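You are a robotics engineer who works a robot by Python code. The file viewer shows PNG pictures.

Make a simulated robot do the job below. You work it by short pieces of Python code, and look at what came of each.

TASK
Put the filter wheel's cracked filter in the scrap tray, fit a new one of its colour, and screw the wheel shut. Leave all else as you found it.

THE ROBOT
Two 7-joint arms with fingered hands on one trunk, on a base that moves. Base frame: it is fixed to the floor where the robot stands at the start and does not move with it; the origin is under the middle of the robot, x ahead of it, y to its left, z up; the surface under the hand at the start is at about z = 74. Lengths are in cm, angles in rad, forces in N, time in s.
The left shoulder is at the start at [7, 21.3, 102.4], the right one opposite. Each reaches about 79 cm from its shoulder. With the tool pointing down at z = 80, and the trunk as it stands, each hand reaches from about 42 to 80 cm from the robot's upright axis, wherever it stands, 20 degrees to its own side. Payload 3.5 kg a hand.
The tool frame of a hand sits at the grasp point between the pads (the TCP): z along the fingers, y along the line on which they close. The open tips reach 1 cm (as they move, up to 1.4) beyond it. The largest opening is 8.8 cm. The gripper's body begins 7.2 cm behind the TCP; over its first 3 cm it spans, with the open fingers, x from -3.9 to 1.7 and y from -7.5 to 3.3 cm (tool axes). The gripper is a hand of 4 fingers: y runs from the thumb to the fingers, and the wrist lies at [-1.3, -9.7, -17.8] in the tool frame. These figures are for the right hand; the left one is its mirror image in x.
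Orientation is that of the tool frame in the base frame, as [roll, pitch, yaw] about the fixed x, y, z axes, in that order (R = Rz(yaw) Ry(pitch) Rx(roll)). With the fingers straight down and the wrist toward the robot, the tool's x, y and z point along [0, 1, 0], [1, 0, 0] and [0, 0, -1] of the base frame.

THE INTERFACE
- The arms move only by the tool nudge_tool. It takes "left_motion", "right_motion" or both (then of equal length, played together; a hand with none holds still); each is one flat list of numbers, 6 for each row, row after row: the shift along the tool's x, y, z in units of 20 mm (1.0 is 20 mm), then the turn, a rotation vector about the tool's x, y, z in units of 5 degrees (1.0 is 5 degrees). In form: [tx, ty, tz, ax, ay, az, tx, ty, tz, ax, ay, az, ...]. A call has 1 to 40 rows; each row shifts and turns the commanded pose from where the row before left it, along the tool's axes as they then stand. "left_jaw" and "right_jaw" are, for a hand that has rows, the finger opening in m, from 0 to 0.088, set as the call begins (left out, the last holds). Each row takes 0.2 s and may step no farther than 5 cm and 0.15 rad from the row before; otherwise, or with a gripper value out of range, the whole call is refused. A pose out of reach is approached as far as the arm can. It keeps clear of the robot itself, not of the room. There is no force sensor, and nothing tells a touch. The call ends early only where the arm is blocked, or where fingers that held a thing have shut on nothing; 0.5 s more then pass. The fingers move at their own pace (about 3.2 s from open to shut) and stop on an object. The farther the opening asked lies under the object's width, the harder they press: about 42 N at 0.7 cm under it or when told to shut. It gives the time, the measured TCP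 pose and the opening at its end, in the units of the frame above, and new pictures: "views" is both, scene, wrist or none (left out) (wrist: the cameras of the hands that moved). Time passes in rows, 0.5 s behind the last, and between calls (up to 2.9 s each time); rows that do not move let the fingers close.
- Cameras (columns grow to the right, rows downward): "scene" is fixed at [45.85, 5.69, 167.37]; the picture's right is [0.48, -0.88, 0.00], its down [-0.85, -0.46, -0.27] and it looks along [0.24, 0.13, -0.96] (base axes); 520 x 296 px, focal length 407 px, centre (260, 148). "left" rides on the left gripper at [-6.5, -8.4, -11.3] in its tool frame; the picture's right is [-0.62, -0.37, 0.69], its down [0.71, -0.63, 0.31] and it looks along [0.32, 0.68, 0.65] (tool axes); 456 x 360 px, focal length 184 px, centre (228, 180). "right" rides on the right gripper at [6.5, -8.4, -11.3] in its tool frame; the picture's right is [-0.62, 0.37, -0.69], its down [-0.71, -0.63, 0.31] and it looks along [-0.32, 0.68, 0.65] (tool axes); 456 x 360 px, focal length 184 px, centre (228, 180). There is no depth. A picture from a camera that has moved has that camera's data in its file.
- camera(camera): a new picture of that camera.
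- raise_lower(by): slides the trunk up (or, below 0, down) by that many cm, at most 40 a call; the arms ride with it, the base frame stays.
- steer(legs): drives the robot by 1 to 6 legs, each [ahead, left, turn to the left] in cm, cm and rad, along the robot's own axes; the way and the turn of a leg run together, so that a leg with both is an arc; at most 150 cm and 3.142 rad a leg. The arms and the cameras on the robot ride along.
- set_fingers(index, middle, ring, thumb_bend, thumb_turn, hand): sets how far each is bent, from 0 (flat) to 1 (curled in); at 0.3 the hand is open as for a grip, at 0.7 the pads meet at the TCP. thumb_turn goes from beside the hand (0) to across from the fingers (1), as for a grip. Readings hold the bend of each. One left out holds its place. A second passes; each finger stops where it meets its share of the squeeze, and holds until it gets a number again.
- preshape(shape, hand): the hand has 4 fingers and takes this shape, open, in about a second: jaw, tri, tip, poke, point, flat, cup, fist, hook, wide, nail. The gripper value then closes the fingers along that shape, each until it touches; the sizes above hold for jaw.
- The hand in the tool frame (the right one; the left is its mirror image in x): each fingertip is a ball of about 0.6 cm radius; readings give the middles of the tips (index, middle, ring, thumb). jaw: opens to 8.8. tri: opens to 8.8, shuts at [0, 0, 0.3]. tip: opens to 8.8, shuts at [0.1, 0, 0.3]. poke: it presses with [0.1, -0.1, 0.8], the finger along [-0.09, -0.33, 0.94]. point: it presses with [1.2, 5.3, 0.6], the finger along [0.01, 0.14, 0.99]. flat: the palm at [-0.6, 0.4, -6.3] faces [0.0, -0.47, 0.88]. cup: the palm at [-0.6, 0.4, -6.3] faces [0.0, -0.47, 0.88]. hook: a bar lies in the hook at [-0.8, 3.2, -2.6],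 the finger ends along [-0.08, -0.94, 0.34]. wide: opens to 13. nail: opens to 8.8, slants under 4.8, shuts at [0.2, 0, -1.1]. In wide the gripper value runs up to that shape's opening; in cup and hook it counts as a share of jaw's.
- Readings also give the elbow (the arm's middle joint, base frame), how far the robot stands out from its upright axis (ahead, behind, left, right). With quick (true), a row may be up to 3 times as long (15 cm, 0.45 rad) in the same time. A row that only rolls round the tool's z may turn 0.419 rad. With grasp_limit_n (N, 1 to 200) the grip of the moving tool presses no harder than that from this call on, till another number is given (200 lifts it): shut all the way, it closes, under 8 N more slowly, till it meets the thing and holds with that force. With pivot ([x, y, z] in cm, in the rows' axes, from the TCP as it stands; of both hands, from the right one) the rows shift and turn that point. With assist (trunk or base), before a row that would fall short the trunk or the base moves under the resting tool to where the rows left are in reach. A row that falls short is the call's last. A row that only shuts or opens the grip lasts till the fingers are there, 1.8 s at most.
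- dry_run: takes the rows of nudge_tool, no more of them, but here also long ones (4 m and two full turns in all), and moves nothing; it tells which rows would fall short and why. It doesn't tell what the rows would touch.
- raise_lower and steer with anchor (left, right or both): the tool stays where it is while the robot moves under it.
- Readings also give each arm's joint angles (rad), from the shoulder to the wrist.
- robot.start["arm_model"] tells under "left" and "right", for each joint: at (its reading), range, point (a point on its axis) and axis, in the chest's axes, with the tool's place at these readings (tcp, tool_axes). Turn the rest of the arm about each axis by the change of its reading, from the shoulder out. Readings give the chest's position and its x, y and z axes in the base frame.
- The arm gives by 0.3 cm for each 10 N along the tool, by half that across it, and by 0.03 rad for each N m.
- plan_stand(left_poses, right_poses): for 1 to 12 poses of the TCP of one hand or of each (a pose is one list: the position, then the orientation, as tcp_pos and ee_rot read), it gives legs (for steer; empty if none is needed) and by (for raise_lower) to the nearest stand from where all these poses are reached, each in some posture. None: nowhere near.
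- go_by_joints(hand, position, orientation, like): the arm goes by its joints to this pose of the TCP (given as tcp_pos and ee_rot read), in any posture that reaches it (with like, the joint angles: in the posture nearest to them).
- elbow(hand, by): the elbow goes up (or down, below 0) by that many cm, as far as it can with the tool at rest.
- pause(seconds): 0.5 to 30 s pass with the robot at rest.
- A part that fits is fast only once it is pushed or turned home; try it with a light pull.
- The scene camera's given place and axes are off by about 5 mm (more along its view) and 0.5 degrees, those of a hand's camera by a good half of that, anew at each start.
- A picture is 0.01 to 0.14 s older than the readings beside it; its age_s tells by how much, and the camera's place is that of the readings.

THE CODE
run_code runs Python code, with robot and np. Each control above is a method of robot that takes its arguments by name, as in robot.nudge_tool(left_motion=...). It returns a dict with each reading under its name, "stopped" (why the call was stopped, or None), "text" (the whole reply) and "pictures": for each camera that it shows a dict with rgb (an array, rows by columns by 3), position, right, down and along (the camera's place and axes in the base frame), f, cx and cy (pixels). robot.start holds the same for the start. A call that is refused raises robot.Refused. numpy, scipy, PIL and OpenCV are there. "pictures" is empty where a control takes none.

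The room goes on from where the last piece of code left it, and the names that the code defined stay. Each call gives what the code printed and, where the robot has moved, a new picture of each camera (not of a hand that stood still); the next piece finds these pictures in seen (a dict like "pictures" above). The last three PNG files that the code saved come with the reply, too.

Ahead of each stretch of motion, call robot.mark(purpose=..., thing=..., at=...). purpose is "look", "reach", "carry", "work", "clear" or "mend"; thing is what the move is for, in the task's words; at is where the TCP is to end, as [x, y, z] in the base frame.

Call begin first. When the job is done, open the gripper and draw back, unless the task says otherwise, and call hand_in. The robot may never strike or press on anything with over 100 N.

Request:
begin()

```text
The code runs in /workdir/runs/start0.
t: 0.0
left_tcp_pos: [42.16, 39.72, 96.06]
left_ee_rot: [-3.141, 0.0, 1.571]
left_finger_gap: 8.75
left_shape: jaw
left_bend: [0.3, 0.3, 0.3, 0.3, 0.97]
left_fingertips: [[-0.54, 4.89, 0.17], [0.87, 4.94, 0.26], [2.36, 5.04, -0.02], [-0.03, -4.99, 0.1]]
left_joint angles: [2.85, -0.002, -0.925, 2.089, -0.735, -0.276, -0.424]
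left_elbow: [17.09, 23.47, 130.33]
right_tcp_pos: [56.01, -4.49, 95.11]
right_ee_rot: [-3.139, 0.002, 1.572]
right_finger_gap: 8.76
right_shape: jaw
right_bend: [0.3, 0.3, 0.3, 0.3, 0.97]
right_fingertips: [[0.59, 4.96, 0.22], [-0.96, 5.0, 0.31], [-2.28, 5.02, 0.0], [0.02, -5.01, 0.14]]
right_joint angles: [2.461, 0.11, 0.862, 1.625, 0.88, -0.208, -0.072]
right_elbow: [26.98, -22.22, 124.15]
trunk travel left (down, up): [-58.7, 25.3]
robot x, y, heading: [-0.11, -0.17, 0.001]
stands out: [62.4, 26.5, 45.7, 28.9]
chest position: [0.19, 0.07, 102.33]
chest axes: [[1.0, 0.0, -0.0028], [0.0, 1.0, -0.0009], [0.0028, 0.0009, 1.0]]
at 0 s; pictures: scene, right, left
```

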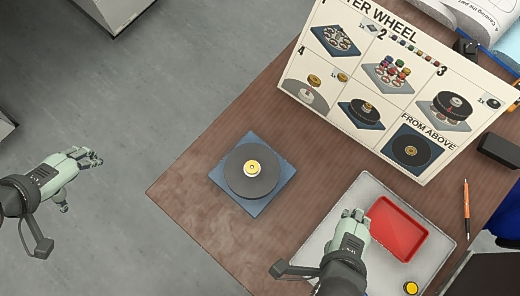

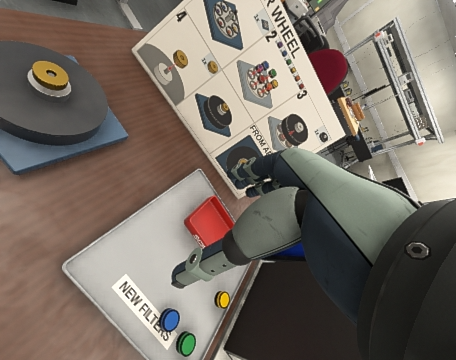

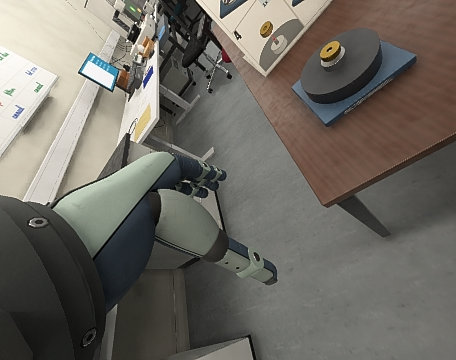

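```python
from PIL import Image
import cv2, json
S=robot.start
print(S.keys())
for k,p in S['pictures'].items():
    print(k,{a:(b if a!='rgb' else b.shape) for a,b in p.items()})
print(S['arm_model'])
def up(p,box,s,name):
    im=Image.fromarray(p['rgb'] if isinstance(p,dict) else p)
    if box: im=im.crop(box)
    im=im.resize((int(im.width*s),int(im.height*s)),Image.LANCZOS); im.save(name)
up(S['pictures']['scene'],(270,0,520,200),5,'a.png')
up(S['pictures']['scene'],(190,110,320,230),8,'b.png')
up(S['pictures']['right'],(0,0,340,220),4,'c.png')
```

```text
dict_keys(['stopped', 'text', 't', 'left_tcp_pos', 'left_ee_rot', 'left_finger_gap', 'left_shape', 'left_bend', 'left_fingertips', 'left_joint angles', 'left_elbow', 'right_tcp_pos', 'right_ee_rot', 'right_finger_gap', 'right_shape', 'right_bend', 'right_fingertips', 'right_joint angles', 'right_elbow', 'trunk travel left (down, up)', 'robot x, y, heading', 'stands out', 'chest position', 'chest axes', 'pictures', 'arm_model'])
scene {'position': array([ 45.85,   5.69, 167.37]), 'right': array([ 0.4789, -0.8779,  0.    ]), 'down': array([-0.8457, -0.4613, -0.2684]), 'along': array([ 0.2357,  0.1285, -0.9633]), 'f': 406.6, 'cx': 260.0, 'cy': 148.0, 'age_s': 0.111, 'rgb': (296, 520, 3)}
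right {'position': array([ 47.44,   1.97, 106.52]), 'right': array([ 0.3705, -0.6187,  0.6928]), 'down': array([-0.6296, -0.7156, -0.3024]), 'along': array([ 0.6829, -0.3241, -0.6547]), 'f': 183.6, 'cx': 228.0, 'cy': 180.0, 'age_s': 0.104, 'rgb': (360, 456, 3)}
left {'position': array([ 33.96,  33.2 , 107.28]), 'right': array([-0.3684, -0.6195, -0.6932]), 'down': array([-0.6302,  0.7146, -0.3037]), 'along': array([ 0.6835,  0.325 , -0.6538]), 'f': 183.6, 'cx': 228.0, 'cy': 180.0, 'age_s': 0.087, 'rgb': (360, 456, 3)}
{'left': {'at': [2.84977, -0.00105, -0.9259, 2.09003, -0.73496, -0.27541, -0.42377], 'range': [[-1.15192, 2.96706], [-0.40143, 2.56563], [-2.56563, 2.56563], [0.03491, 2.51327], [-1.46608, 1.46608], [-2.00713, 2.00713], [-3.00197, 3.00197]], 'point': [[6.72, 14.45, 0.05], [6.72, 21.2, 0.05], [9.24, 21.18, 8.54], [16.79, 23.46, 27.85], [26.29, 40.0, 16.2], [31.93, 40.81, 11.75], [35.26, 40.81, 7.37]], 'axis': [[0.0, -1.0, -0.0009], [-0.9585, -0.0003, 0.285], [-0.285, 0.0018, -0.9585], [-0.7658, 0.601, 0.2288], [0.5334, 0.395, 0.7479], [0.3273, -0.9118, 0.2481], [-0.6054, -0.0007, 0.7959]], 'slides': [False, False, False, False, False, False, False], 'tcp': [41.7, 39.57, -5.99], 'tool_axes': [[-0.0001, 1.0, 0.0009], [1.0, 0.0001, 0.0045], [0.0045, 0.0009, -1.0]]}, 'right': {'at': [2.46144, 0.11013, 0.86254, 1.62455, 0.88017, -0.20752, -0.07086], 'range': [[-1.15192, 2.96706], [-0.40143, 2.56563], [-2.56563, 2.56563], [0.03491, 2.51327], [-1.46608, 1.46608], [-2.00713, 2.00713], [-3.00197, 3.00197]], 'point': [[6.72, -14.63, 0.02], [6.72, -21.38, 0.02], [12.23, -22.36, 6.87], [26.72, -22.46, 21.88], [40.23, -5.82, 15.57], [45.7, -5.92, 10.84], [49.03, -5.92, 6.46]], 'axis': [[0.0, -1.0, -0.0009], [0.7792, 0.0006, -0.6267], [0.6229, -0.1106, 0.7744], [-0.547, 0.6461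, 0.5323], [-0.6521, 0.0698, -0.7549], [-0.0562, -0.9975, -0.0437], [0.6055, 0.0008, -0.7958]], 'slides': [False, False, False, False, False, False, False], 'tcp': [55.47, -4.64, -6.9], 'tool_axes': [[-0.0002, 1.0, 0.0009], [1.0, 0.0002, 0.0046], [0.0046, 0.0009, -1.0]]}}
at 0 s; pictures: a.png, b.png, c.png
```

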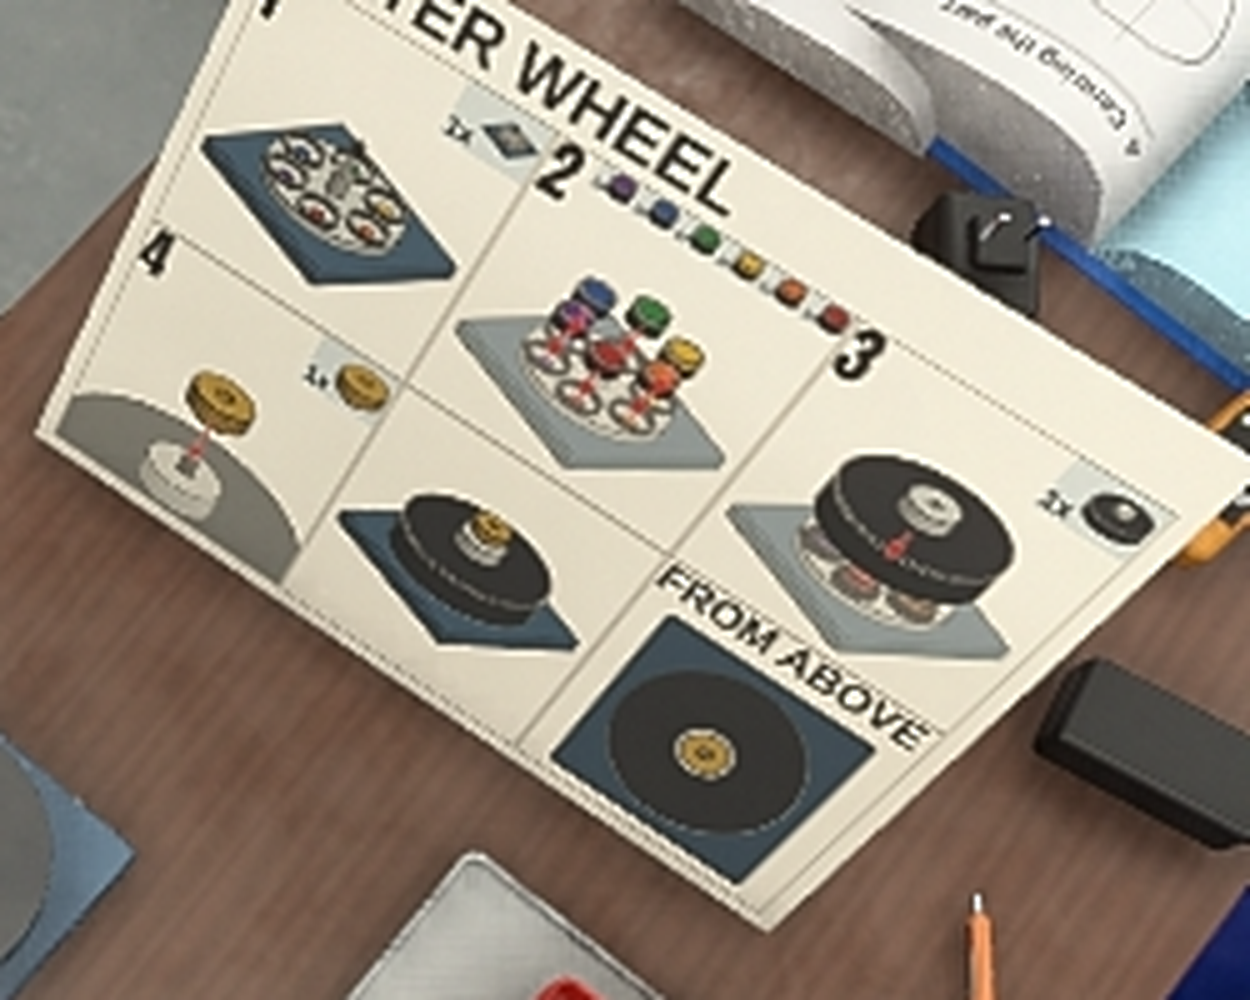

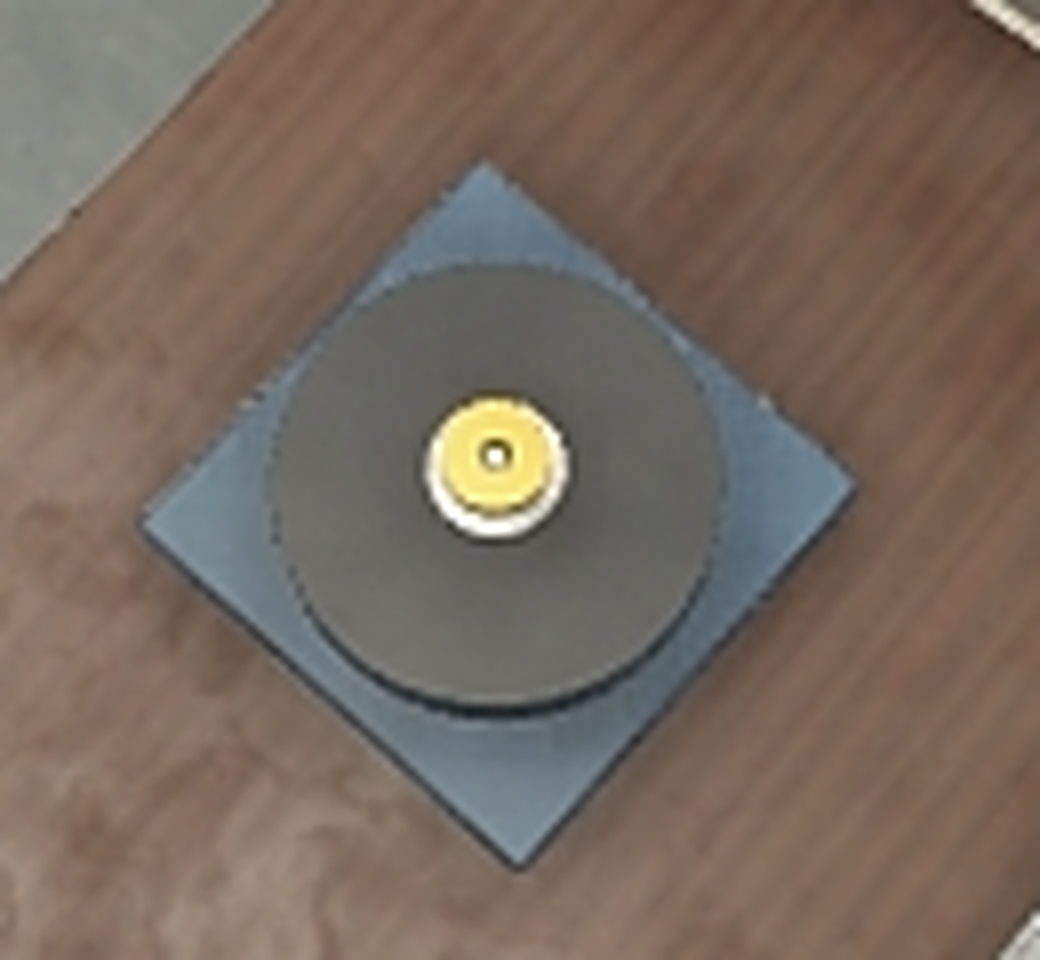

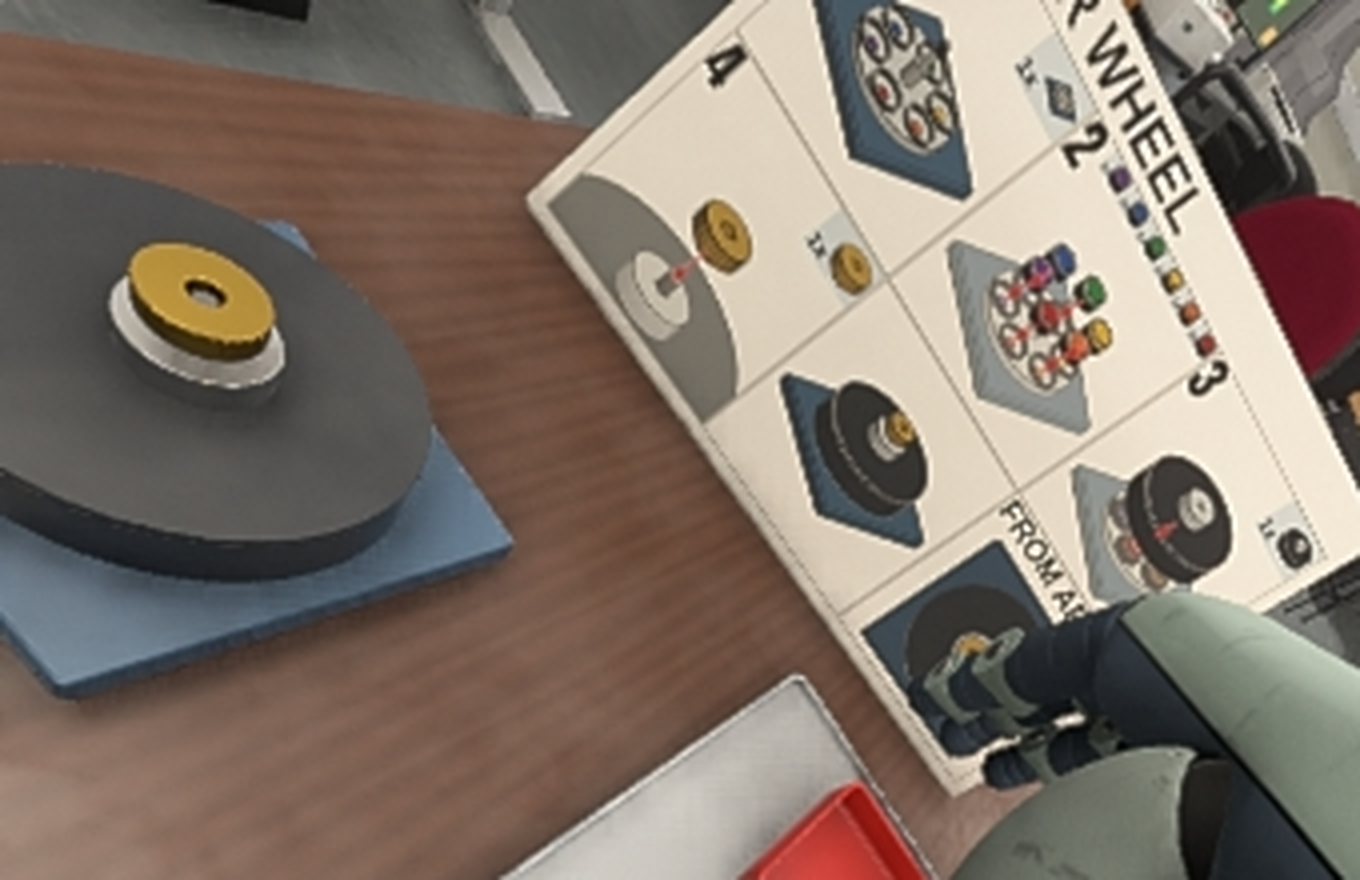

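```python
up(S['pictures']['left'],(280,10,430,140),8,'a.png')
up(S['pictures']['right'],(50,160,270,360),5,'b.png')
up(S['pictures']['scene'],(270,160,520,296),5,'c.png')
```

```text
at 0 s; pictures: a.png, b.png, c.png
```

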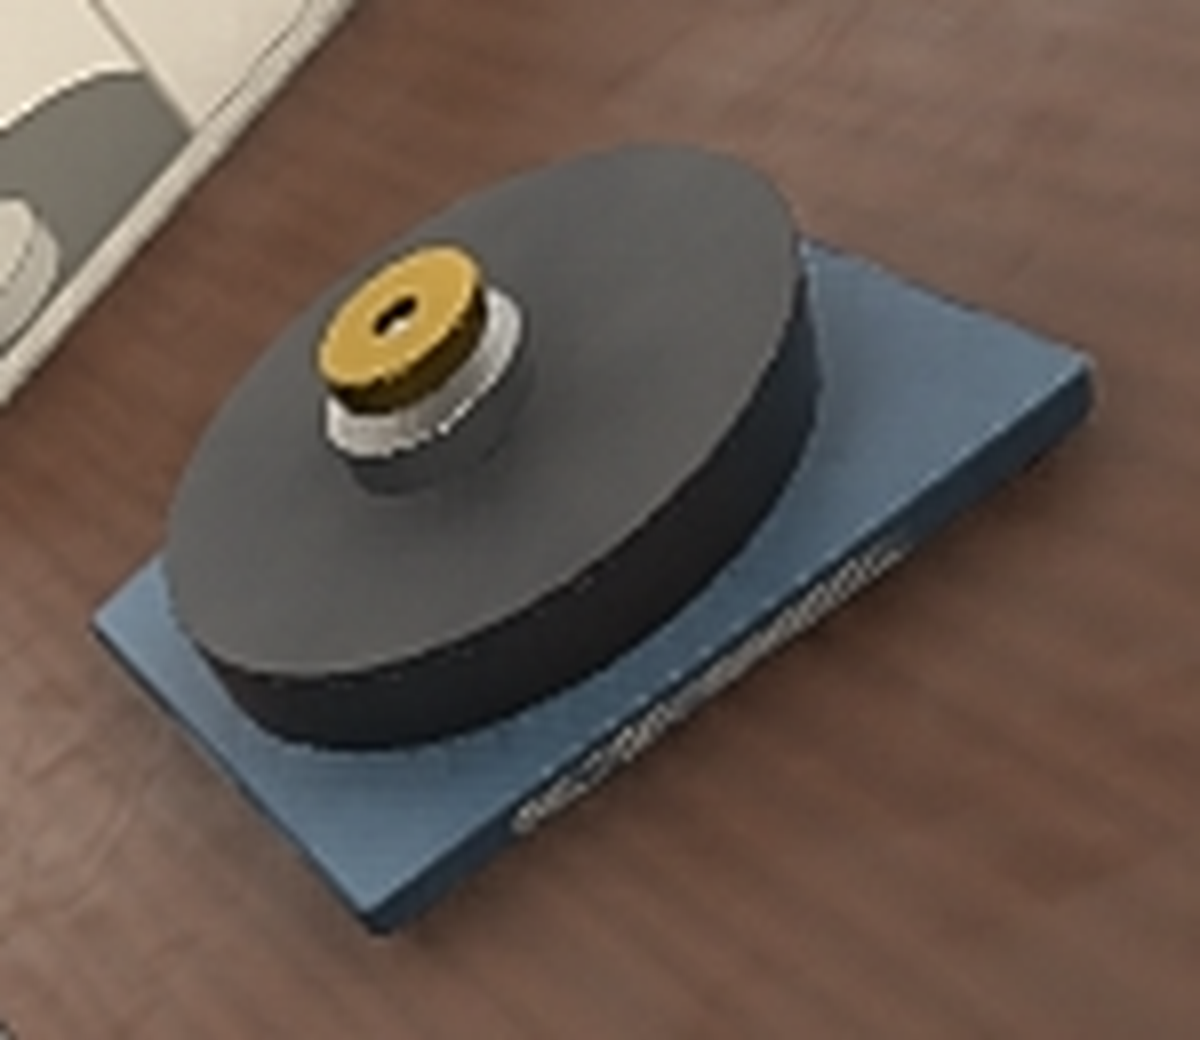

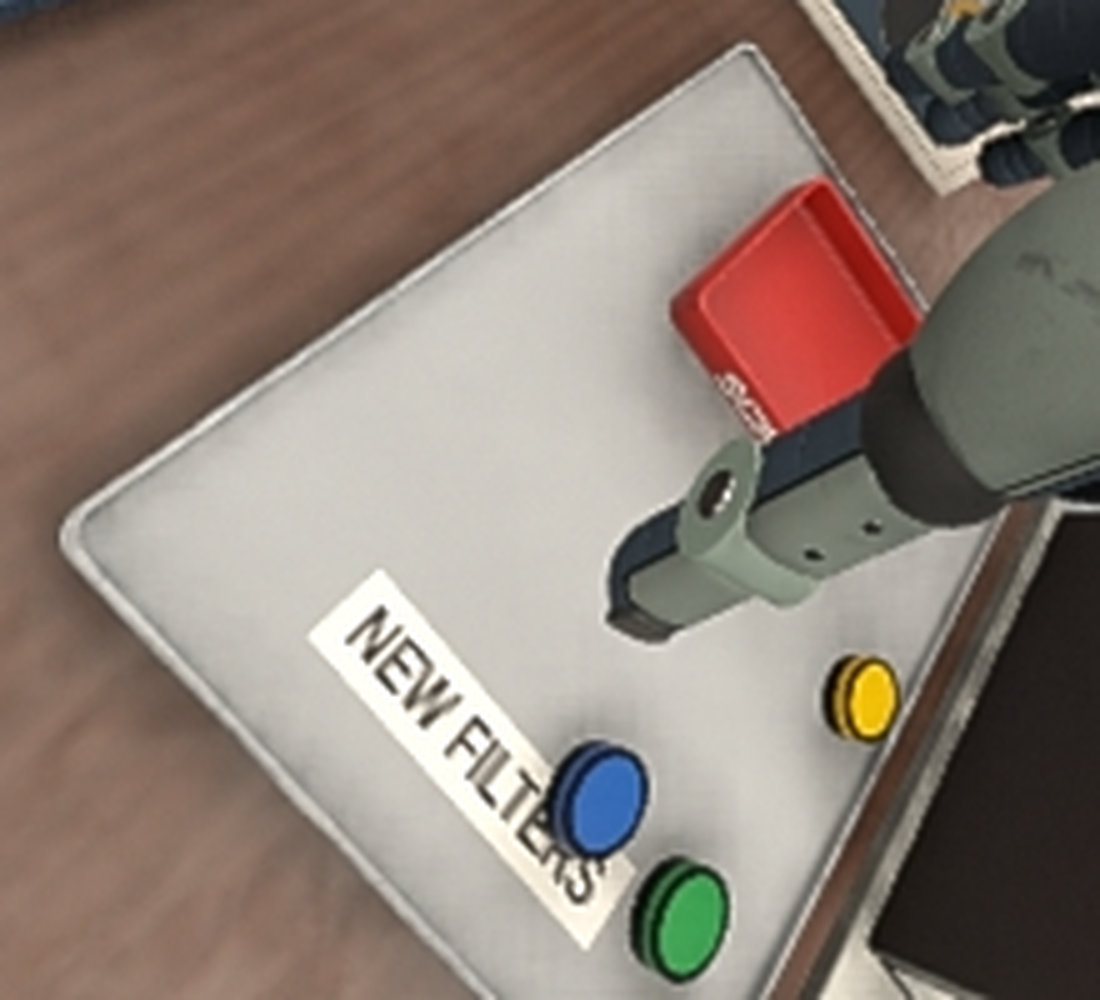

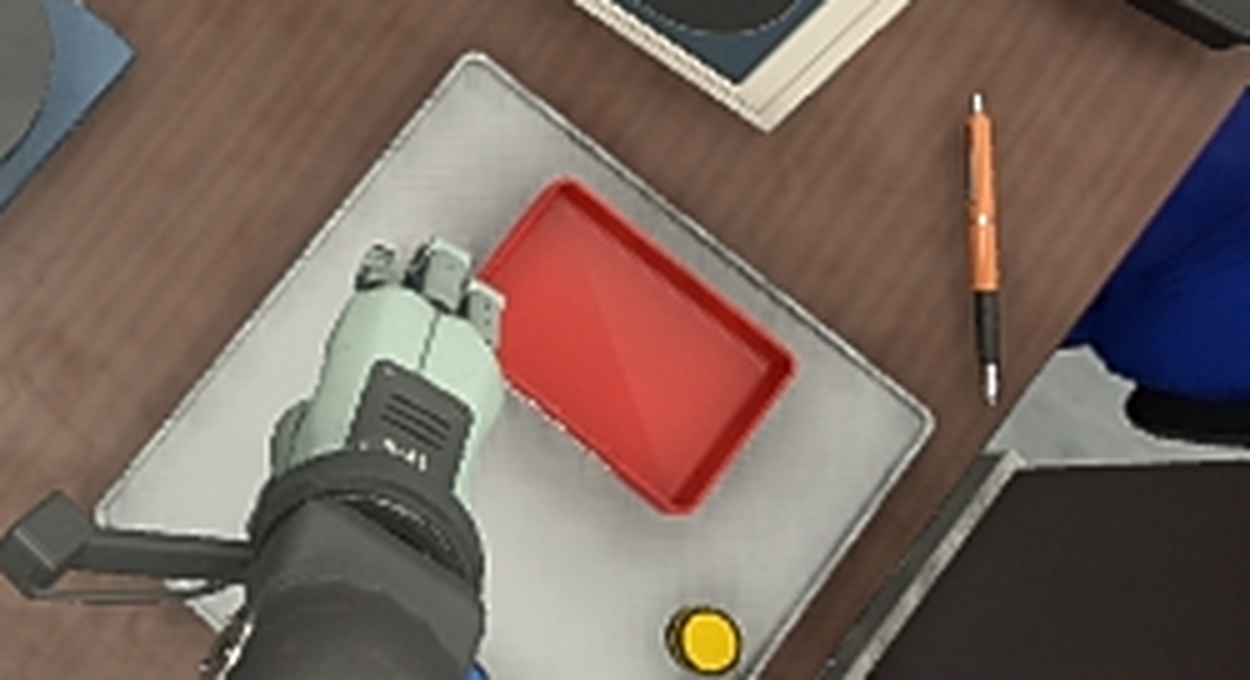

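```python
from scipy.spatial.transform import Rotation as Rot
from scipy.optimize import least_squares
np.set_printoptions(precision=2,suppress=True,linewidth=150)
def ray(p,uv):
    d=p['along']+p['right']*(uv[0]-p['cx'])/p['f']+p['down']*(uv[1]-p['cy'])/p['f']
    return np.array(p['position'],float),d/np.linalg.norm(d)
def onz(p,uv,z):
    o,d=ray(p,uv); return o+d*(z-o[2])/d[2]
def proj(p,X):
    X=np.asarray(X,float)-p['position']
    a=X@p['along']
    return np.stack([p['cx']+p['f']*(X@p['right'])/a,p['cy']+p['f']*(X@p['down'])/a],-1)
def tri(obs):
    A=np.zeros((3,3));b=np.zeros(3)
    for p,uv in obs:
        o,d=ray(p,uv);M=np.eye(3)-np.outer(d,d);A+=M;b+=M@o
    X=np.linalg.solve(A,b)
    return X,[proj(p,X)-uv for p,uv in obs]
P0=S['pictures'];sc,rc,lc=P0['scene'],P0['right'],P0['left']
s_=lambda x,y:np.array([190+x/8,110+y/8]); r_=lambda x,y:np.array([x/4,y/4]); l_=lambda x,y:np.array([280+x/8,10+y/8])
print('nut',tri([(sc,s_(496,454)),(rc,r_(203,292)),(lc,l_(397,315))]))
print('c right',tri([(sc,s_(858,485)),(rc,r_(512,540))]))
print('c bottom',tri([(sc,s_(520,868)),(rc,r_(62,688)),(lc,l_(92,620))]))
print('c left',tri([(sc,s_(140,520)),(lc,l_(370,912))]))
print('c top',tri([(sc,s_(485,160)),(rc,r_(280,220))]))
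for n,c in dict(a=(92,620),b=(370,912),c=(1088,360)).items(): print(n,onz(lc,l_(*c),75.5))
for c in [(485,160),(858,485),(520,868),(140,520)]: print(onz(sc,s_(*c),75.5))
r2=lambda x,y:np.array([50+x/5,160+y/5]); s2=lambda x,y:np.array([270+x/5,160+y/5])
print('yellow',tri([(sc,s2(708,640)),(rc,r2(872,698))]))
print('tray c',tri([(sc,s2(473,55)),(rc,r2(748,45))]))
print('tray c2',tri([(sc,s2(98,520)),(rc,r2(62,535))]))
print('scrap c',tri([(sc,s2(565,178)),(rc,r2(820,178))]))
print('card c',tri([(sc,s2(768,130)),(rc,r2(945,195))]))
print('table corner',tri([(sc,(145.5,193)),(lc,(324,204))]))
```

```text
nut (array([62.38, 16.8 , 81.89]), [array([-0.51, -0.94]), array([ 0.64, -0.22]), array([ 1.81, -0.5 ])])
c right (array([67.45,  7.83, 76.4 ]), [array([-0.25, -0.05]), array([0.38, 0.2 ])])
c bottom (array([55.35, 15.37, 82.11]), [array([-13.74, -21.2 ]), array([-27.41, -69.46]), array([ 86.18, -42.43])])
c left (array([56.91, 25.51, 75.65]), [array([-0.14, -0.4 ]), array([ 0.57, -0.11])])
c top (array([70.83, 22.13, 75.96]), [array([-1.08,  0.32]), array([2.26, 0.85])])
a [71.45 22.5  75.5 ]
b [57.1  25.55 75.5 ]
c [54.16 11.34 75.5 ]
[71.16 22.02 75.5 ]
[67.69  7.79 75.5 ]
[53.42 11.09 75.5 ]
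[56.87 25.47 75.5 ]
yellow (array([ 56.55, -25.06,  76.5 ]), [array([ 0.07, -0.56]), array([-0.11,  0.67])])
tray c (array([75.06, -5.83, 75.54]), [array([-0.22, -0.22]), array([0.17, 0.25])])
tray c2 (array([48.13,  0.5 , 86.75]), [array([ 0.01, -0.08]), array([-0.04,  0.16])])
scrap c (array([ 71.38, -11.55,  77.29]), [array([-0.16, -0.27]), array([0.12, 0.27])])
card c (array([ 78.45, -19.21,  75.25]), [array([-0.17, -0.31]), array([0.09, 0.26])])
table corner (array([46.56, 36.07, 74.62]), [array([-0.11, -0.25]), array([ 0.39, -0.04])])
at 0 s; pictures: none, as the robot has not moved
```

```python
def circ(c,r,n=120):
    t=np.linspace(0,2*np.pi,n,endpoint=False)
    return np.stack([c[0]+r*np.cos(t),c[1]+r*np.sin(t),np.full(n,c[2])],-1)
def overlay(p,box,s,curves,name,pts=(),gamma=1.0):
    im=Image.fromarray(p['rgb']).crop(box);im=np.array(im.resize((int(im.width*s),int(im.height*s)),Image.BICUBIC))
    if gamma!=1: im=(255*(im/255.)**gamma).astype(np.uint8)
    im=np.ascontiguousarray(im)
    cols=[(255,0,0),(0,255,0),(0,255,255),(255,0,255),(255,255,0),(0,0,255)]
    for i,C in enumerate(curves):
        uv=(proj(p,C)-box[:2])*s
        for q in uv: cv2.circle(im,(int(round(q[0]-.5)),int(round(q[1]-.5))),1,cols[i%6],-1)
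    for i,X in enumerate(pts):
        q=(proj(p,X)-box[:2])*s; cv2.drawMarker(im,(int(q[0]),int(q[1])),cols[i%6],cv2.MARKER_CROSS,14,1)
    Image.fromarray(im).save(name)
overlay(rc,(15,50,85,115),16,[],'a.png',gamma=0.7)
overlay(lc,(310,32,360,82),20,[],'b.png',gamma=0.7)
overlay(rc,(150,280,240,360),12,[],'c.png',gamma=0.7)
```

```text
at 0 s; pictures: a.png, b.png, c.png
```

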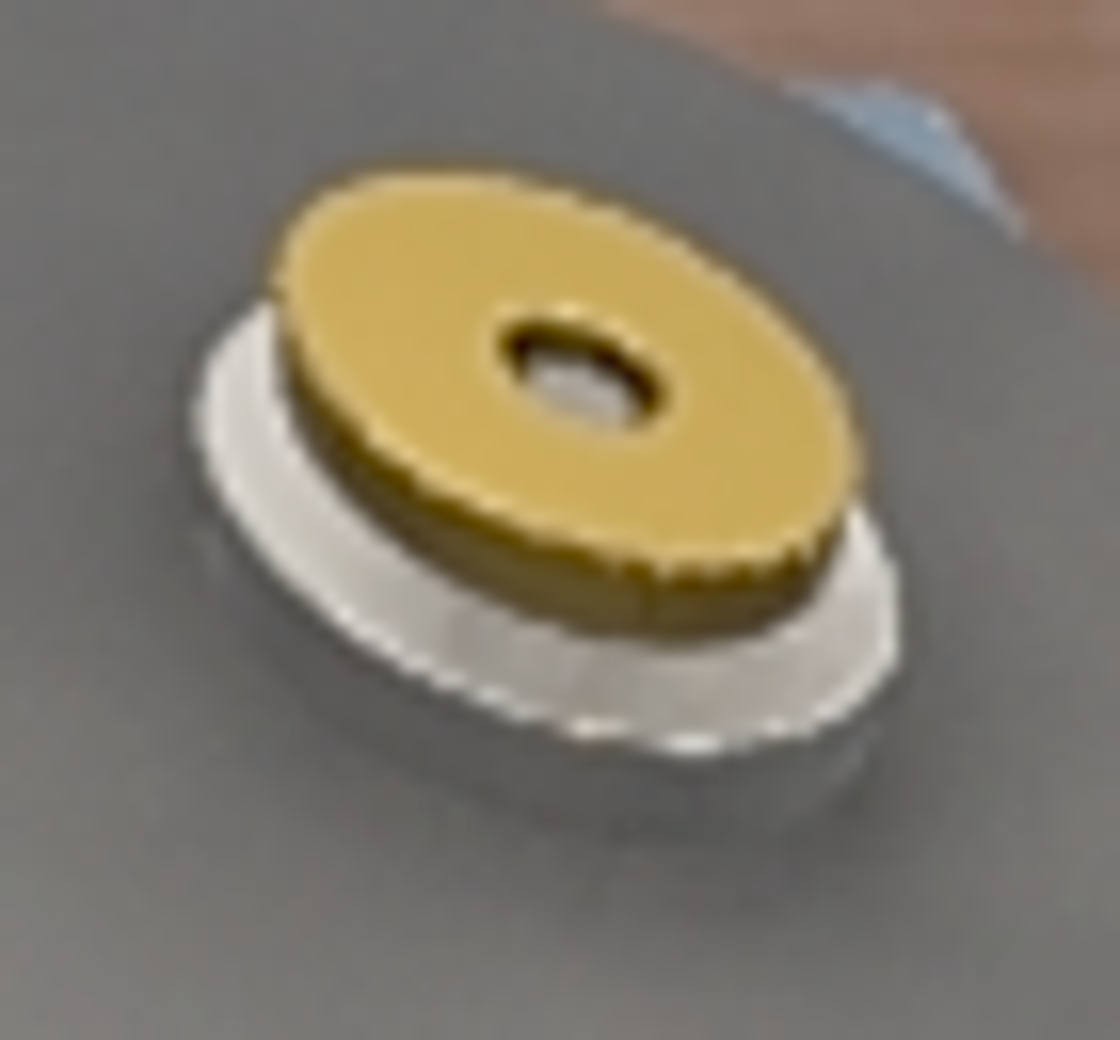

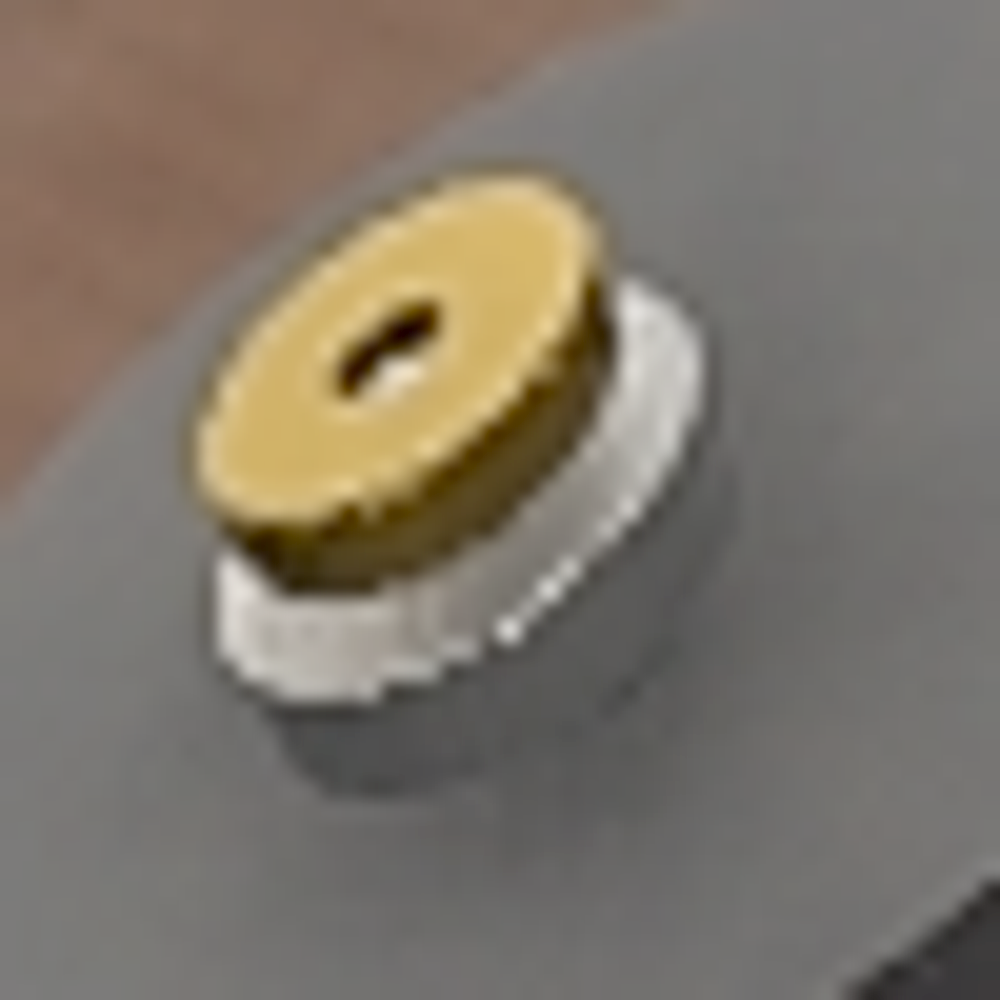

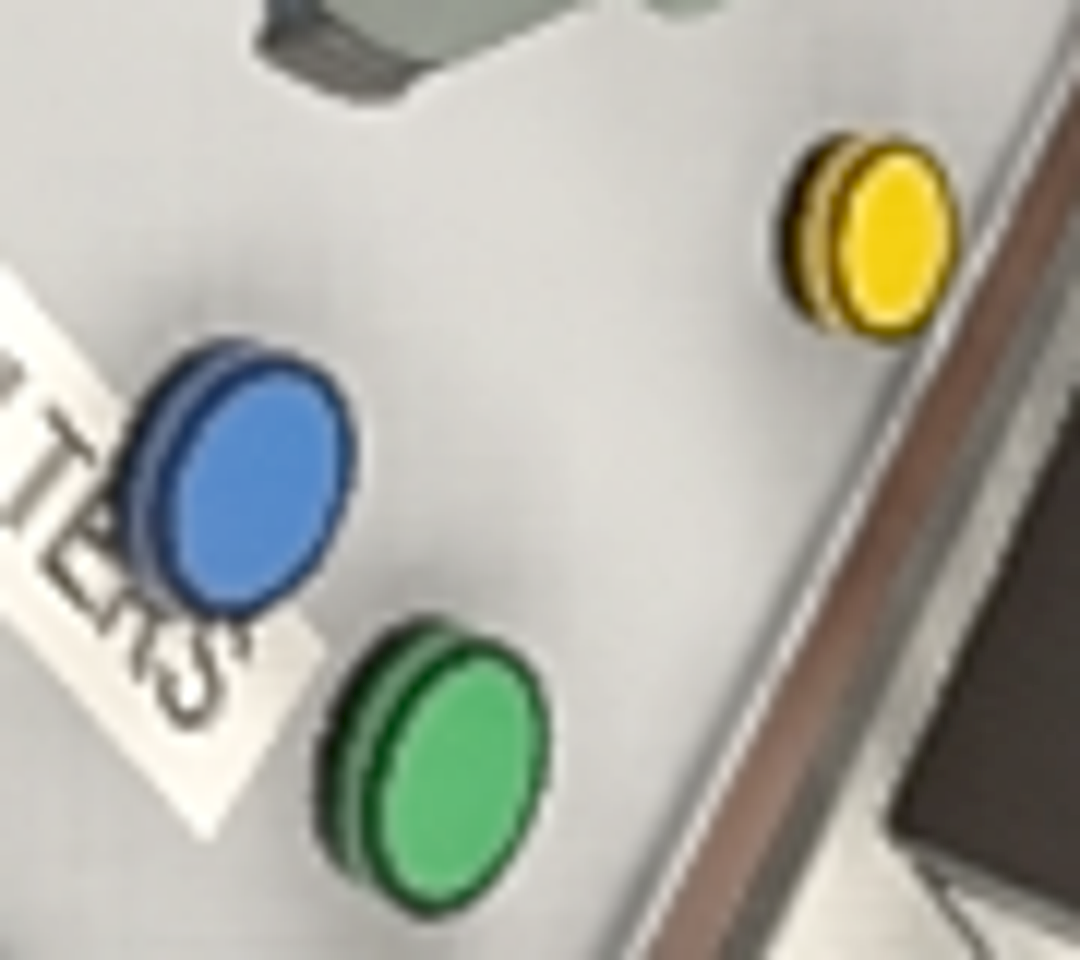

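```python
def adj(p,e):
    # e: 3 shift (cam axes), 3 rot (cam axes)
    Rc=np.stack([p['right'],p['down'],p['along']],1)
    R2=Rc@Rot.from_rotvec(e[3:6]).as_matrix()
    q=dict(p);q['position']=np.array(p['position'])+Rc@e[:3];q['right'],q['down'],q['along']=R2.T
    return q
def circ_res(p,uvs,c,r):
    # signed pixel distance of points to projected circle
    out=[]
    for uv in uvs:
        X=onz(p,uv,c[2]); a=np.arctan2(X[1]-c[1],X[0]-c[0])
        f=lambda a:proj(p,[c[0]+r*np.cos(a),c[1]+r*np.sin(a),c[2]])
        q=f(a);t=f(a+1e-3)-q;t/=np.linalg.norm(t)
        d=np.array(uv)-q;out.append(d[0]*t[1]-d[1]*t[0])
    return np.array(out)
R16=lambda L:[np.array([15+x/16,50+y/16]) for x,y in L]
L20=lambda L:[np.array([310+x/20,32+y/20]) for x,y in L]
S8=lambda L:[s_(*a) for a in L];R4=lambda L:[r_(*a) for a in L];L8=lambda L:[l_(*a) for a in L]
obs={'nutT':dict(r=R16([(272,280),(330,187),(430,168),(600,200),(750,290),(840,400),(858,480),(800,550),(680,572),(520,535),(380,450),(300,360)]),
   l=L20([(195,460),(230,370),(330,255),(430,190),(510,170),(580,205),(600,260),(550,360),(430,465),(300,522),(230,512)]),
   s=S8([(440,453),(552,453),(496,397),(496,509)])),
 'nutB':dict(r=R16([(310,430),(400,535),(520,610),(670,645),(780,620)]),l=L20([(300,592),(380,590),(480,540),(570,450),(612,360)])),
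 'knobT':dict(r=R16([(197,410),(225,340),(240,540),(350,640),(500,715),(690,755),(830,725),(897,650),(890,565)]),l=L20([(217,600),(235,670),(320,702),(450,668),(560,595),(660,480),(703,370),(680,310)]),s=S8([(425,468),(570,468),(497,540)])),
 'knobB':dict(l=L20([(310,775),(380,798),(630,695),(735,520)]),r=R16([(760,835),(860,770)])),
 'covT':dict(r=R4([(30,162),(150,178),(280,238),(380,325),(430,420),(390,500),(260,540),(120,520),(10,472)]),l=L8([(165,560),(205,650),(300,676),(450,645),(600,560),(740,400),(800,260),(760,180),(660,145),(520,175),(240,390)]),s=S8([(270,480),(727,480),(498,258),(498,706),(338,640),(660,640)])),
 'covB':dict(r=R4([(20,522),(120,562),(240,580),(350,560)]),l=L8([(260,730),(370,752),(500,728),(640,645),(770,505),(820,400)])),
}
corn=[(0,'s',s_(485,160)),(1,'s',s_(858,485)),(2,'s',s_(520,868)),(3,'s',s_(140,520)),(1,'r',r_(512,540)),(2,'r',r_(60,688)),(0,'l',l_(92,620)),(3,'l',l_(370,912)),(2,'l',l_(1090,360))]
def model(x):
    cx,cy=x[:2]
    return dict(nutT=([cx,cy,x[2]],x[3]),nutB=([cx,cy,x[4]],x[3]),knobT=([cx,cy,x[5]],x[6]),knobB=([cx,cy,x[7]],x[6]),covT=([cx,cy,x[8]],x[9]),covB=([cx,cy,x[10]],x[9]))
def corner(x,i):
    a=x[13]-i*np.pi/2;return np.array([x[0]+x[12]*np.cos(a),x[1]+x[12]*np.sin(a),x[11]])
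def res(x):
    cams=dict(s=adj(sc,x[14:20]),r=adj(rc,x[20:26]),l=adj(lc,x[26:32]));M=model(x);o=[]
    for k,d in obs.items():
        for c,uv in d.items(): o+=list(circ_res(cams[c],uv,*M[k])/0.3)
    for i,c,uv in corn: o+=list((proj(cams[c],corner(x,i))-uv)/0.5)
    o+=list(x[14:17]/0.4)+list(x[17:20]/0.006)+list(x[20:23]/0.2)+list(x[23:26]/0.004)+list(x[26:29]/0.2)+list(x[29:32]/0.004)
    return np.array(o)
x0=np.r_[62.3,16.7,81.9,1.5,81,80.5,2,79,79,6.3,76.5,75.7,10.3,0.55,np.zeros(18)]
f=least_squares(res,x0);X0=f.x
print(X0[:14],X0[14:].reshape(3,6)*[1,1,1,57,57,57],np.sqrt(np.mean(f.fun**2)));print(model(X0))
print(np.sqrt(np.diag(np.linalg.inv(f.jac.T@f.jac)))[:14])
print(f.fun)
```

```text
[62.64 16.52 81.65  1.55 80.79 79.97  1.94 78.71 78.6   6.34 75.57 75.26 10.44  0.57] [[ 0.16 -0.12  0.26  0.07  0.03 -0.5 ]
 [-0.02 -0.17  0.24 -0.31  0.41 -0.26]
 [ 0.02  0.12 -0.34  0.16  0.19  0.18]] 1.0726448563835338
{'nutT': ([np.float64(62.639454180365604), np.float64(16.51567234680425), np.float64(81.64669671139252)], np.float64(1.5505615794349752)), 'nutB': ([np.float64(62.639454180365604), np.float64(16.51567234680425), np.float64(80.79150238751444)], np.float64(1.5505615794349752)), 'knobT': ([np.float64(62.639454180365604), np.float64(16.51567234680425), np.float64(79.9687495517429)], np.float64(1.9423420279457695)), 'knobB': ([np.float64(62.639454180365604), np.float64(16.51567234680425), np.float64(78.70891701284386)], np.float64(1.9423420279457695)), 'covT': ([np.float64(62.639454180365604), np.float64(16.51567234680425), np.float64(78.60368379061629)], np.float64(6.335181200844795)), 'covB': ([np.float64(62.639454180365604), np.float64(16.51567234680425), np.float64(75.57212175533044)], np.float64(6.335181200844795))}
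[0.21 0.16 0.25 0.01 0.26 0.26 0.02 0.28 0.28 0.04 0.3  0.3  0.07 0.  ]
[-0.18 -0.57 -0.44 -0.9   0.15  1.04  0.43  0.21 -0.81 -1.22 -0.58 -0.11 -0.2   0.58 -0.23 -1.15 -1.23  0.33 -1.31 -0.79  0.12 -0.05  0.57  0.31
  0.97 -0.33  0.42  3.17  1.25 -0.76 -1.08  0.83  0.63 -1.22 -1.51 -0.6   0.83  0.93  0.76 -0.58 -0.37 -0.02 -0.52 -0.21 -0.83 -0.53 -0.32  0.26
  0.34  0.17  0.51  1.02  0.11 -0.32 -0.82 -0.61 -1.29  2.1   0.47 -1.88  0.55 -0.01 -0.14 -1.6  -2.98  0.88  4.15 -0.48  2.79  0.06 -1.54 -1.09
 -0.01 -0.4   0.11 -0.63 -0.9   3.37 -0.67  1.85 -0.22 -0.32  1.34 -0.4  -0.43 -0.84 -0.48  0.25 -0.49  0.97  1.59  0.51 -2.62 -1.32 -0.07 -2.1
  0.06  1.88 -0.75 -0.99 -0.03  0.74 -0.61  0.19  0.08 -0.47  1.13 -0.25  1.07  0.35 -1.64 -0.02  0.11 -0.99  0.18  0.54  0.48  0.4  -0.31  0.64
  0.2   0.09 -1.46 -0.1  -0.83  1.19 -1.34  1.78 -1.15  0.12  0.59 -1.72  0.69  0.83  0.79]
at 0 s; pictures: none, as the robot has not moved
```

```python
AM=S['arm_model']
def Rt(phi): return Rot.from_euler('xyz',[np.pi,0,np.pi/2+np.radians(phi)]).as_matrix()
def fk(h,q,chest=np.array([0.19,0.07,102.33]),CA=np.array(S['chest axes']).T,allp=False):
    m=AM[h];R=np.eye(3);t=np.zeros(3);pts=[]
    for i in range(7):
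        p=np.array(m['point'][i]);a=np.array(m['axis'][i]);a=a/np.linalg.norm(a)
        pts.append(chest+CA@(R@p+t))
        Ri=Rot.from_rotvec(a*(q[i]-m['at'][i])).as_matrix()
        t=t+R@(p-Ri@p);R=R@Ri
    P=chest+CA@(R@np.array(m['tcp'])+t);RR=CA@R@np.array(m['tool_axes']).T
    return (P,RR,pts) if allp else (P,RR)
def ik(h,P,R,q0,chest=np.array([0.19,0.07,102.33]),mg=0.05):
    rg=np.array(AM[h]['range'])
    def r(q):
        p,RR=fk(h,q,chest);return np.r_[p-P,20*Rot.from_matrix(RR@R.T).as_rotvec(),0.05*(q-q0)]
    f=least_squares(r,np.clip(q0,rg[:,0]+mg+1e-3,rg[:,1]-mg-1e-3),bounds=(rg[:,0]+mg,rg[:,1]-mg))
    return f.x,np.linalg.norm(f.fun[:6])
W=np.array([62.64,16.52,81.3])
for h in ['left','right']:
  for dz in [0,10,20]:
    ch=np.array([0.19,0.07,102.33+dz]);lim=[]
    for sg in [-1,1]:
        q=np.array(AM[h]['at']);last=None
        for phi in range(0,200,10):
            q,e=ik(h,W,Rt(sg*phi),q,ch)
            if e>0.1:break
            last=(sg*phi,q.copy())
        lim.append(last)
    print(h,dz,lim)
print(onz(sc,(277,87),75),onz(sc,(424,186),75))
```

```text
left 0 [(-100, array([ 1.6 ,  0.18,  0.61,  0.24, -0.28, -1.55, -1.56])), (70, array([ 1.96, -0.35,  0.12,  0.9 ,  0.96, -0.77,  0.81]))]
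left 10 [(-90, array([ 1.43,  0.19,  0.56,  0.26, -0.37, -1.29, -1.45])), (70, array([ 1.68, -0.35,  0.08,  0.72,  0.96, -0.68,  0.85]))]
left 20 [(-70, array([ 1.25,  0.18,  0.48,  0.26, -0.41, -0.92, -1.22])), (70, array([ 1.22, -0.35, -0.43,  0.23,  0.66, -0.97,  1.13]))]
right 0 [None, None]
right 10 [None, None]
right 20 [None, None]
[84.14 21.8  75.  ] [ 78.54 -19.42  75.  ]
at 0 s; pictures: none, as the robot has not moved
```

```python
rng=np.random.default_rng(0)
def feas(h,P,R,ch,n=4):
    rg=np.array(AM[h]['range']);best=(None,1e9)
    for i in range(n):
        q0=np.array(AM[h]['at']) if i==0 else rng.uniform(rg[:,0],rg[:,1])*0.5+0.5*np.array(AM[h]['at'])
        q,e=ik(h,P,R,q0,ch)
        if e<best[1]:best=(q,e)
        if e<0.1:break
    return best
fb=onz(rc,(150+258/12,280+488/12),76.4);fg=onz(rc,(150+458/12,280+778/12),76.4);fy=onz(rc,(150+895/12,280+240/12),76.4)
print(fb,fg,fy)
for ch in [[0.19,0.07,102.33],[0.19,8,102.33],[5,8,102.33],[8,0,102.33]]:
    print(ch)
    for h,n,P in [('left','W',W),('right','W',W),('right','Wfar',W+[2,4,-4]),('right','blue',fb),('right','yel',fy),('left','blue',fb),('left','yel',fy)]:
        print(' ',h,n,[phi for phi in range(-150,151,15) if feas(h,P,Rt(phi),np.array(ch),2)[1]<0.1])
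```

```text
[ 49.81 -16.71  76.4 ] [ 48.48 -21.32  76.4 ] [ 56.65 -25.19  76.4 ]
[0.19, 0.07, 102.33]
  left W [-90, -75, -60, -45, -30, -15, 0, 15, 30, 45, 60, 105]
  right W []
  right Wfar []
  right blue [-150, -120, -105, -90, -75, -60, -45, -30, -15, 0, 15, 30, 45, 60, 75, 90, 105, 120, 135, 150]
  right yel [-150, -135, -120, -105, -90, -75, -60, -45, -30, -15, 0, 15, 30, 45, 60, 75, 90, 105, 120, 135]
  left blue [-105, -90, -75, -60, -45, -30, -15]
  left yel []
[0.19, 8, 102.33]
  left W [-90, -75, -60, -45, -30, -15, 0, 15, 30, 45, 75]
  right W [-15, 0, 15, 30, 45, 60, 75]
  right Wfar [15]
  right blue [-150, -135, -120, -105, -90, -75, -60, -45, -30, -15, 0, 15, 30, 45, 60, 75, 90, 105, 120, 135, 150]
  right yel [-150, -135, -120, -105, -90, -75, -60, -45, -30, -15, 0, 15, 30, 45, 60, 75, 90, 105]
  left blue []
  left yel []
[5, 8, 102.33]
  left W [-135, -120, -105, -90, -75, -60, -45, -30, -15, 0, 15, 30, 45, 60]
  right W [-15, 0, 15, 30, 45, 60, 75, 90, 105]
  right Wfar [0, 15, 30, 45, 60, 75]
  right blue [-150, -135, -120, -105, -90, -75, -60, -45, -30, -15, 0, 15, 30, 45, 60, 75, 90, 105, 120, 135, 150]
  right yel [-150, -135, -120, -105, -90, -75, -60, -45, -30, -15, 0, 15, 30, 45, 60, 75, 90, 105, 120, 135, 150]
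  left blue [-90, -75, -60, -45]
  left yel []
[8, 0, 102.33]
  left W [-150, -135, -120, -105, -90, -75, -60, -45, -30, -15, 0, 15, 30, 45, 60, 75, 90, 135, 150]
  right W [15, 30, 45, 60, 75, 90]
  right Wfar []
  right blue [-150, -135, -120, -105, -90, -75, -60, -45, -30, -15, 0, 15, 30, 45, 60, 75, 90, 105, 120, 135, 150]
  right yel [-150, -135, -120, -105, -90, -75, -60, -45, -30, -15, 0, 15, 30, 45, 60, 75, 90, 105, 120, 135, 150]
  left blue [-135, -120, -105, -90, -75, -60, -45, -30, -15]
  left yel []
at 0 s; pictures: none, as the robot has not moved
```

```python
def ortho(p,z,xr,yr,s):
    xs=np.arange(xr[1],xr[0],-1/s)-0.5/s;ys=np.arange(yr[1],yr[0],-1/s)-0.5/s
    Y,X=np.meshgrid(ys,xs);G=np.stack([X,Y,np.full_like(X,z)],-1);uv=proj(p,G)-0.5
    uv[((G-p['position'])@p['along'])<=0]=-10
    return cv2.remap(p['rgb'],uv[...,0].astype('f4'),uv[...,1].astype('f4'),cv2.INTER_CUBIC)
def grid(im,xr,yr,s,st):
    im=im.copy()
    for x in np.arange(np.ceil(xr[0]/st)*st,xr[1],st):
        v=int((xr[1]-x)*s);cv2.putText(im,'%g'%x,(0,v),0,0.45,(255,255,0))
        for y in np.arange(np.ceil(yr[0]/st)*st,yr[1],st):
            u=int((yr[1]-y)*s);cv2.drawMarker(im,(u,v),(0,255,255),cv2.MARKER_CROSS,5,1)
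    for y in np.arange(np.ceil(yr[0]/st)*st,yr[1],st): cv2.putText(im,'%g'%y,(int((yr[1]-y)*s),12),0,0.45,(255,255,0))
    return im
xr,yr=(25,100),(-45,50)
Image.fromarray(np.hstack([grid(ortho(p,74.5,xr,yr,7),xr,yr,7,10) for p in (sc,rc)])).save('a.png')
Image.fromarray(grid(ortho(lc,74.5,xr,yr,7),xr,yr,7,10)).save('b.png')
Image.fromarray(grid(ortho(lc,0,(-20,120),(-40,140),5),(-20,120),(-40,140),5,20)).save('c.png')
def rng_cont(h,P,ch,p0=0):
    q0,e=feas(h,P,Rt(p0),ch,3)
    if e>0.1:return None
    lim=[]
    for sg in [-1,1]:
        q=q0;last=p0
        for d in range(10,200,10):
            q,e=ik(h,P,Rt(p0+sg*d),q,ch)
            if e>0.1:break
            last=p0+sg*d
        lim.append(last)
    return lim
for st in [(6,8),(6,10),(8,6),(8,8),(8,10),(10,8)]:
    ch=np.array([st[0],st[1],102.33])
    print(st,rng_cont('left',W,ch),rng_cont('right',W,ch,40),rng_cont('right',W+[2,4,-4],ch,40),rng_cont('right',fy,ch,0),rng_cont('right',fg,ch,0))
```

```text
(6, 8) [-140, 60] [-10, 110] [-10, 90] [-190, 190] [-190, 190]
(6, 10) [-140, 60] [-20, 110] [-20, 90] [-190, 190] [-190, 190]
(8, 6) [-190, 80] [-10, 120] [0, 90] [-190, 190] [-190, 190]
(8, 8) [-170, 70] [-10, 120] [-20, 100] [-190, 190] [-190, 190]
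(8, 10) [-160, 60] [-20, 130] [-30, 100] [-190, 190] [-190, 190]
(10, 8) [-190, 70] [-10, 130] [-20, 110] [-190, 190] [0, 190]
at 0 s; pictures: a.png, b.png, c.png
```

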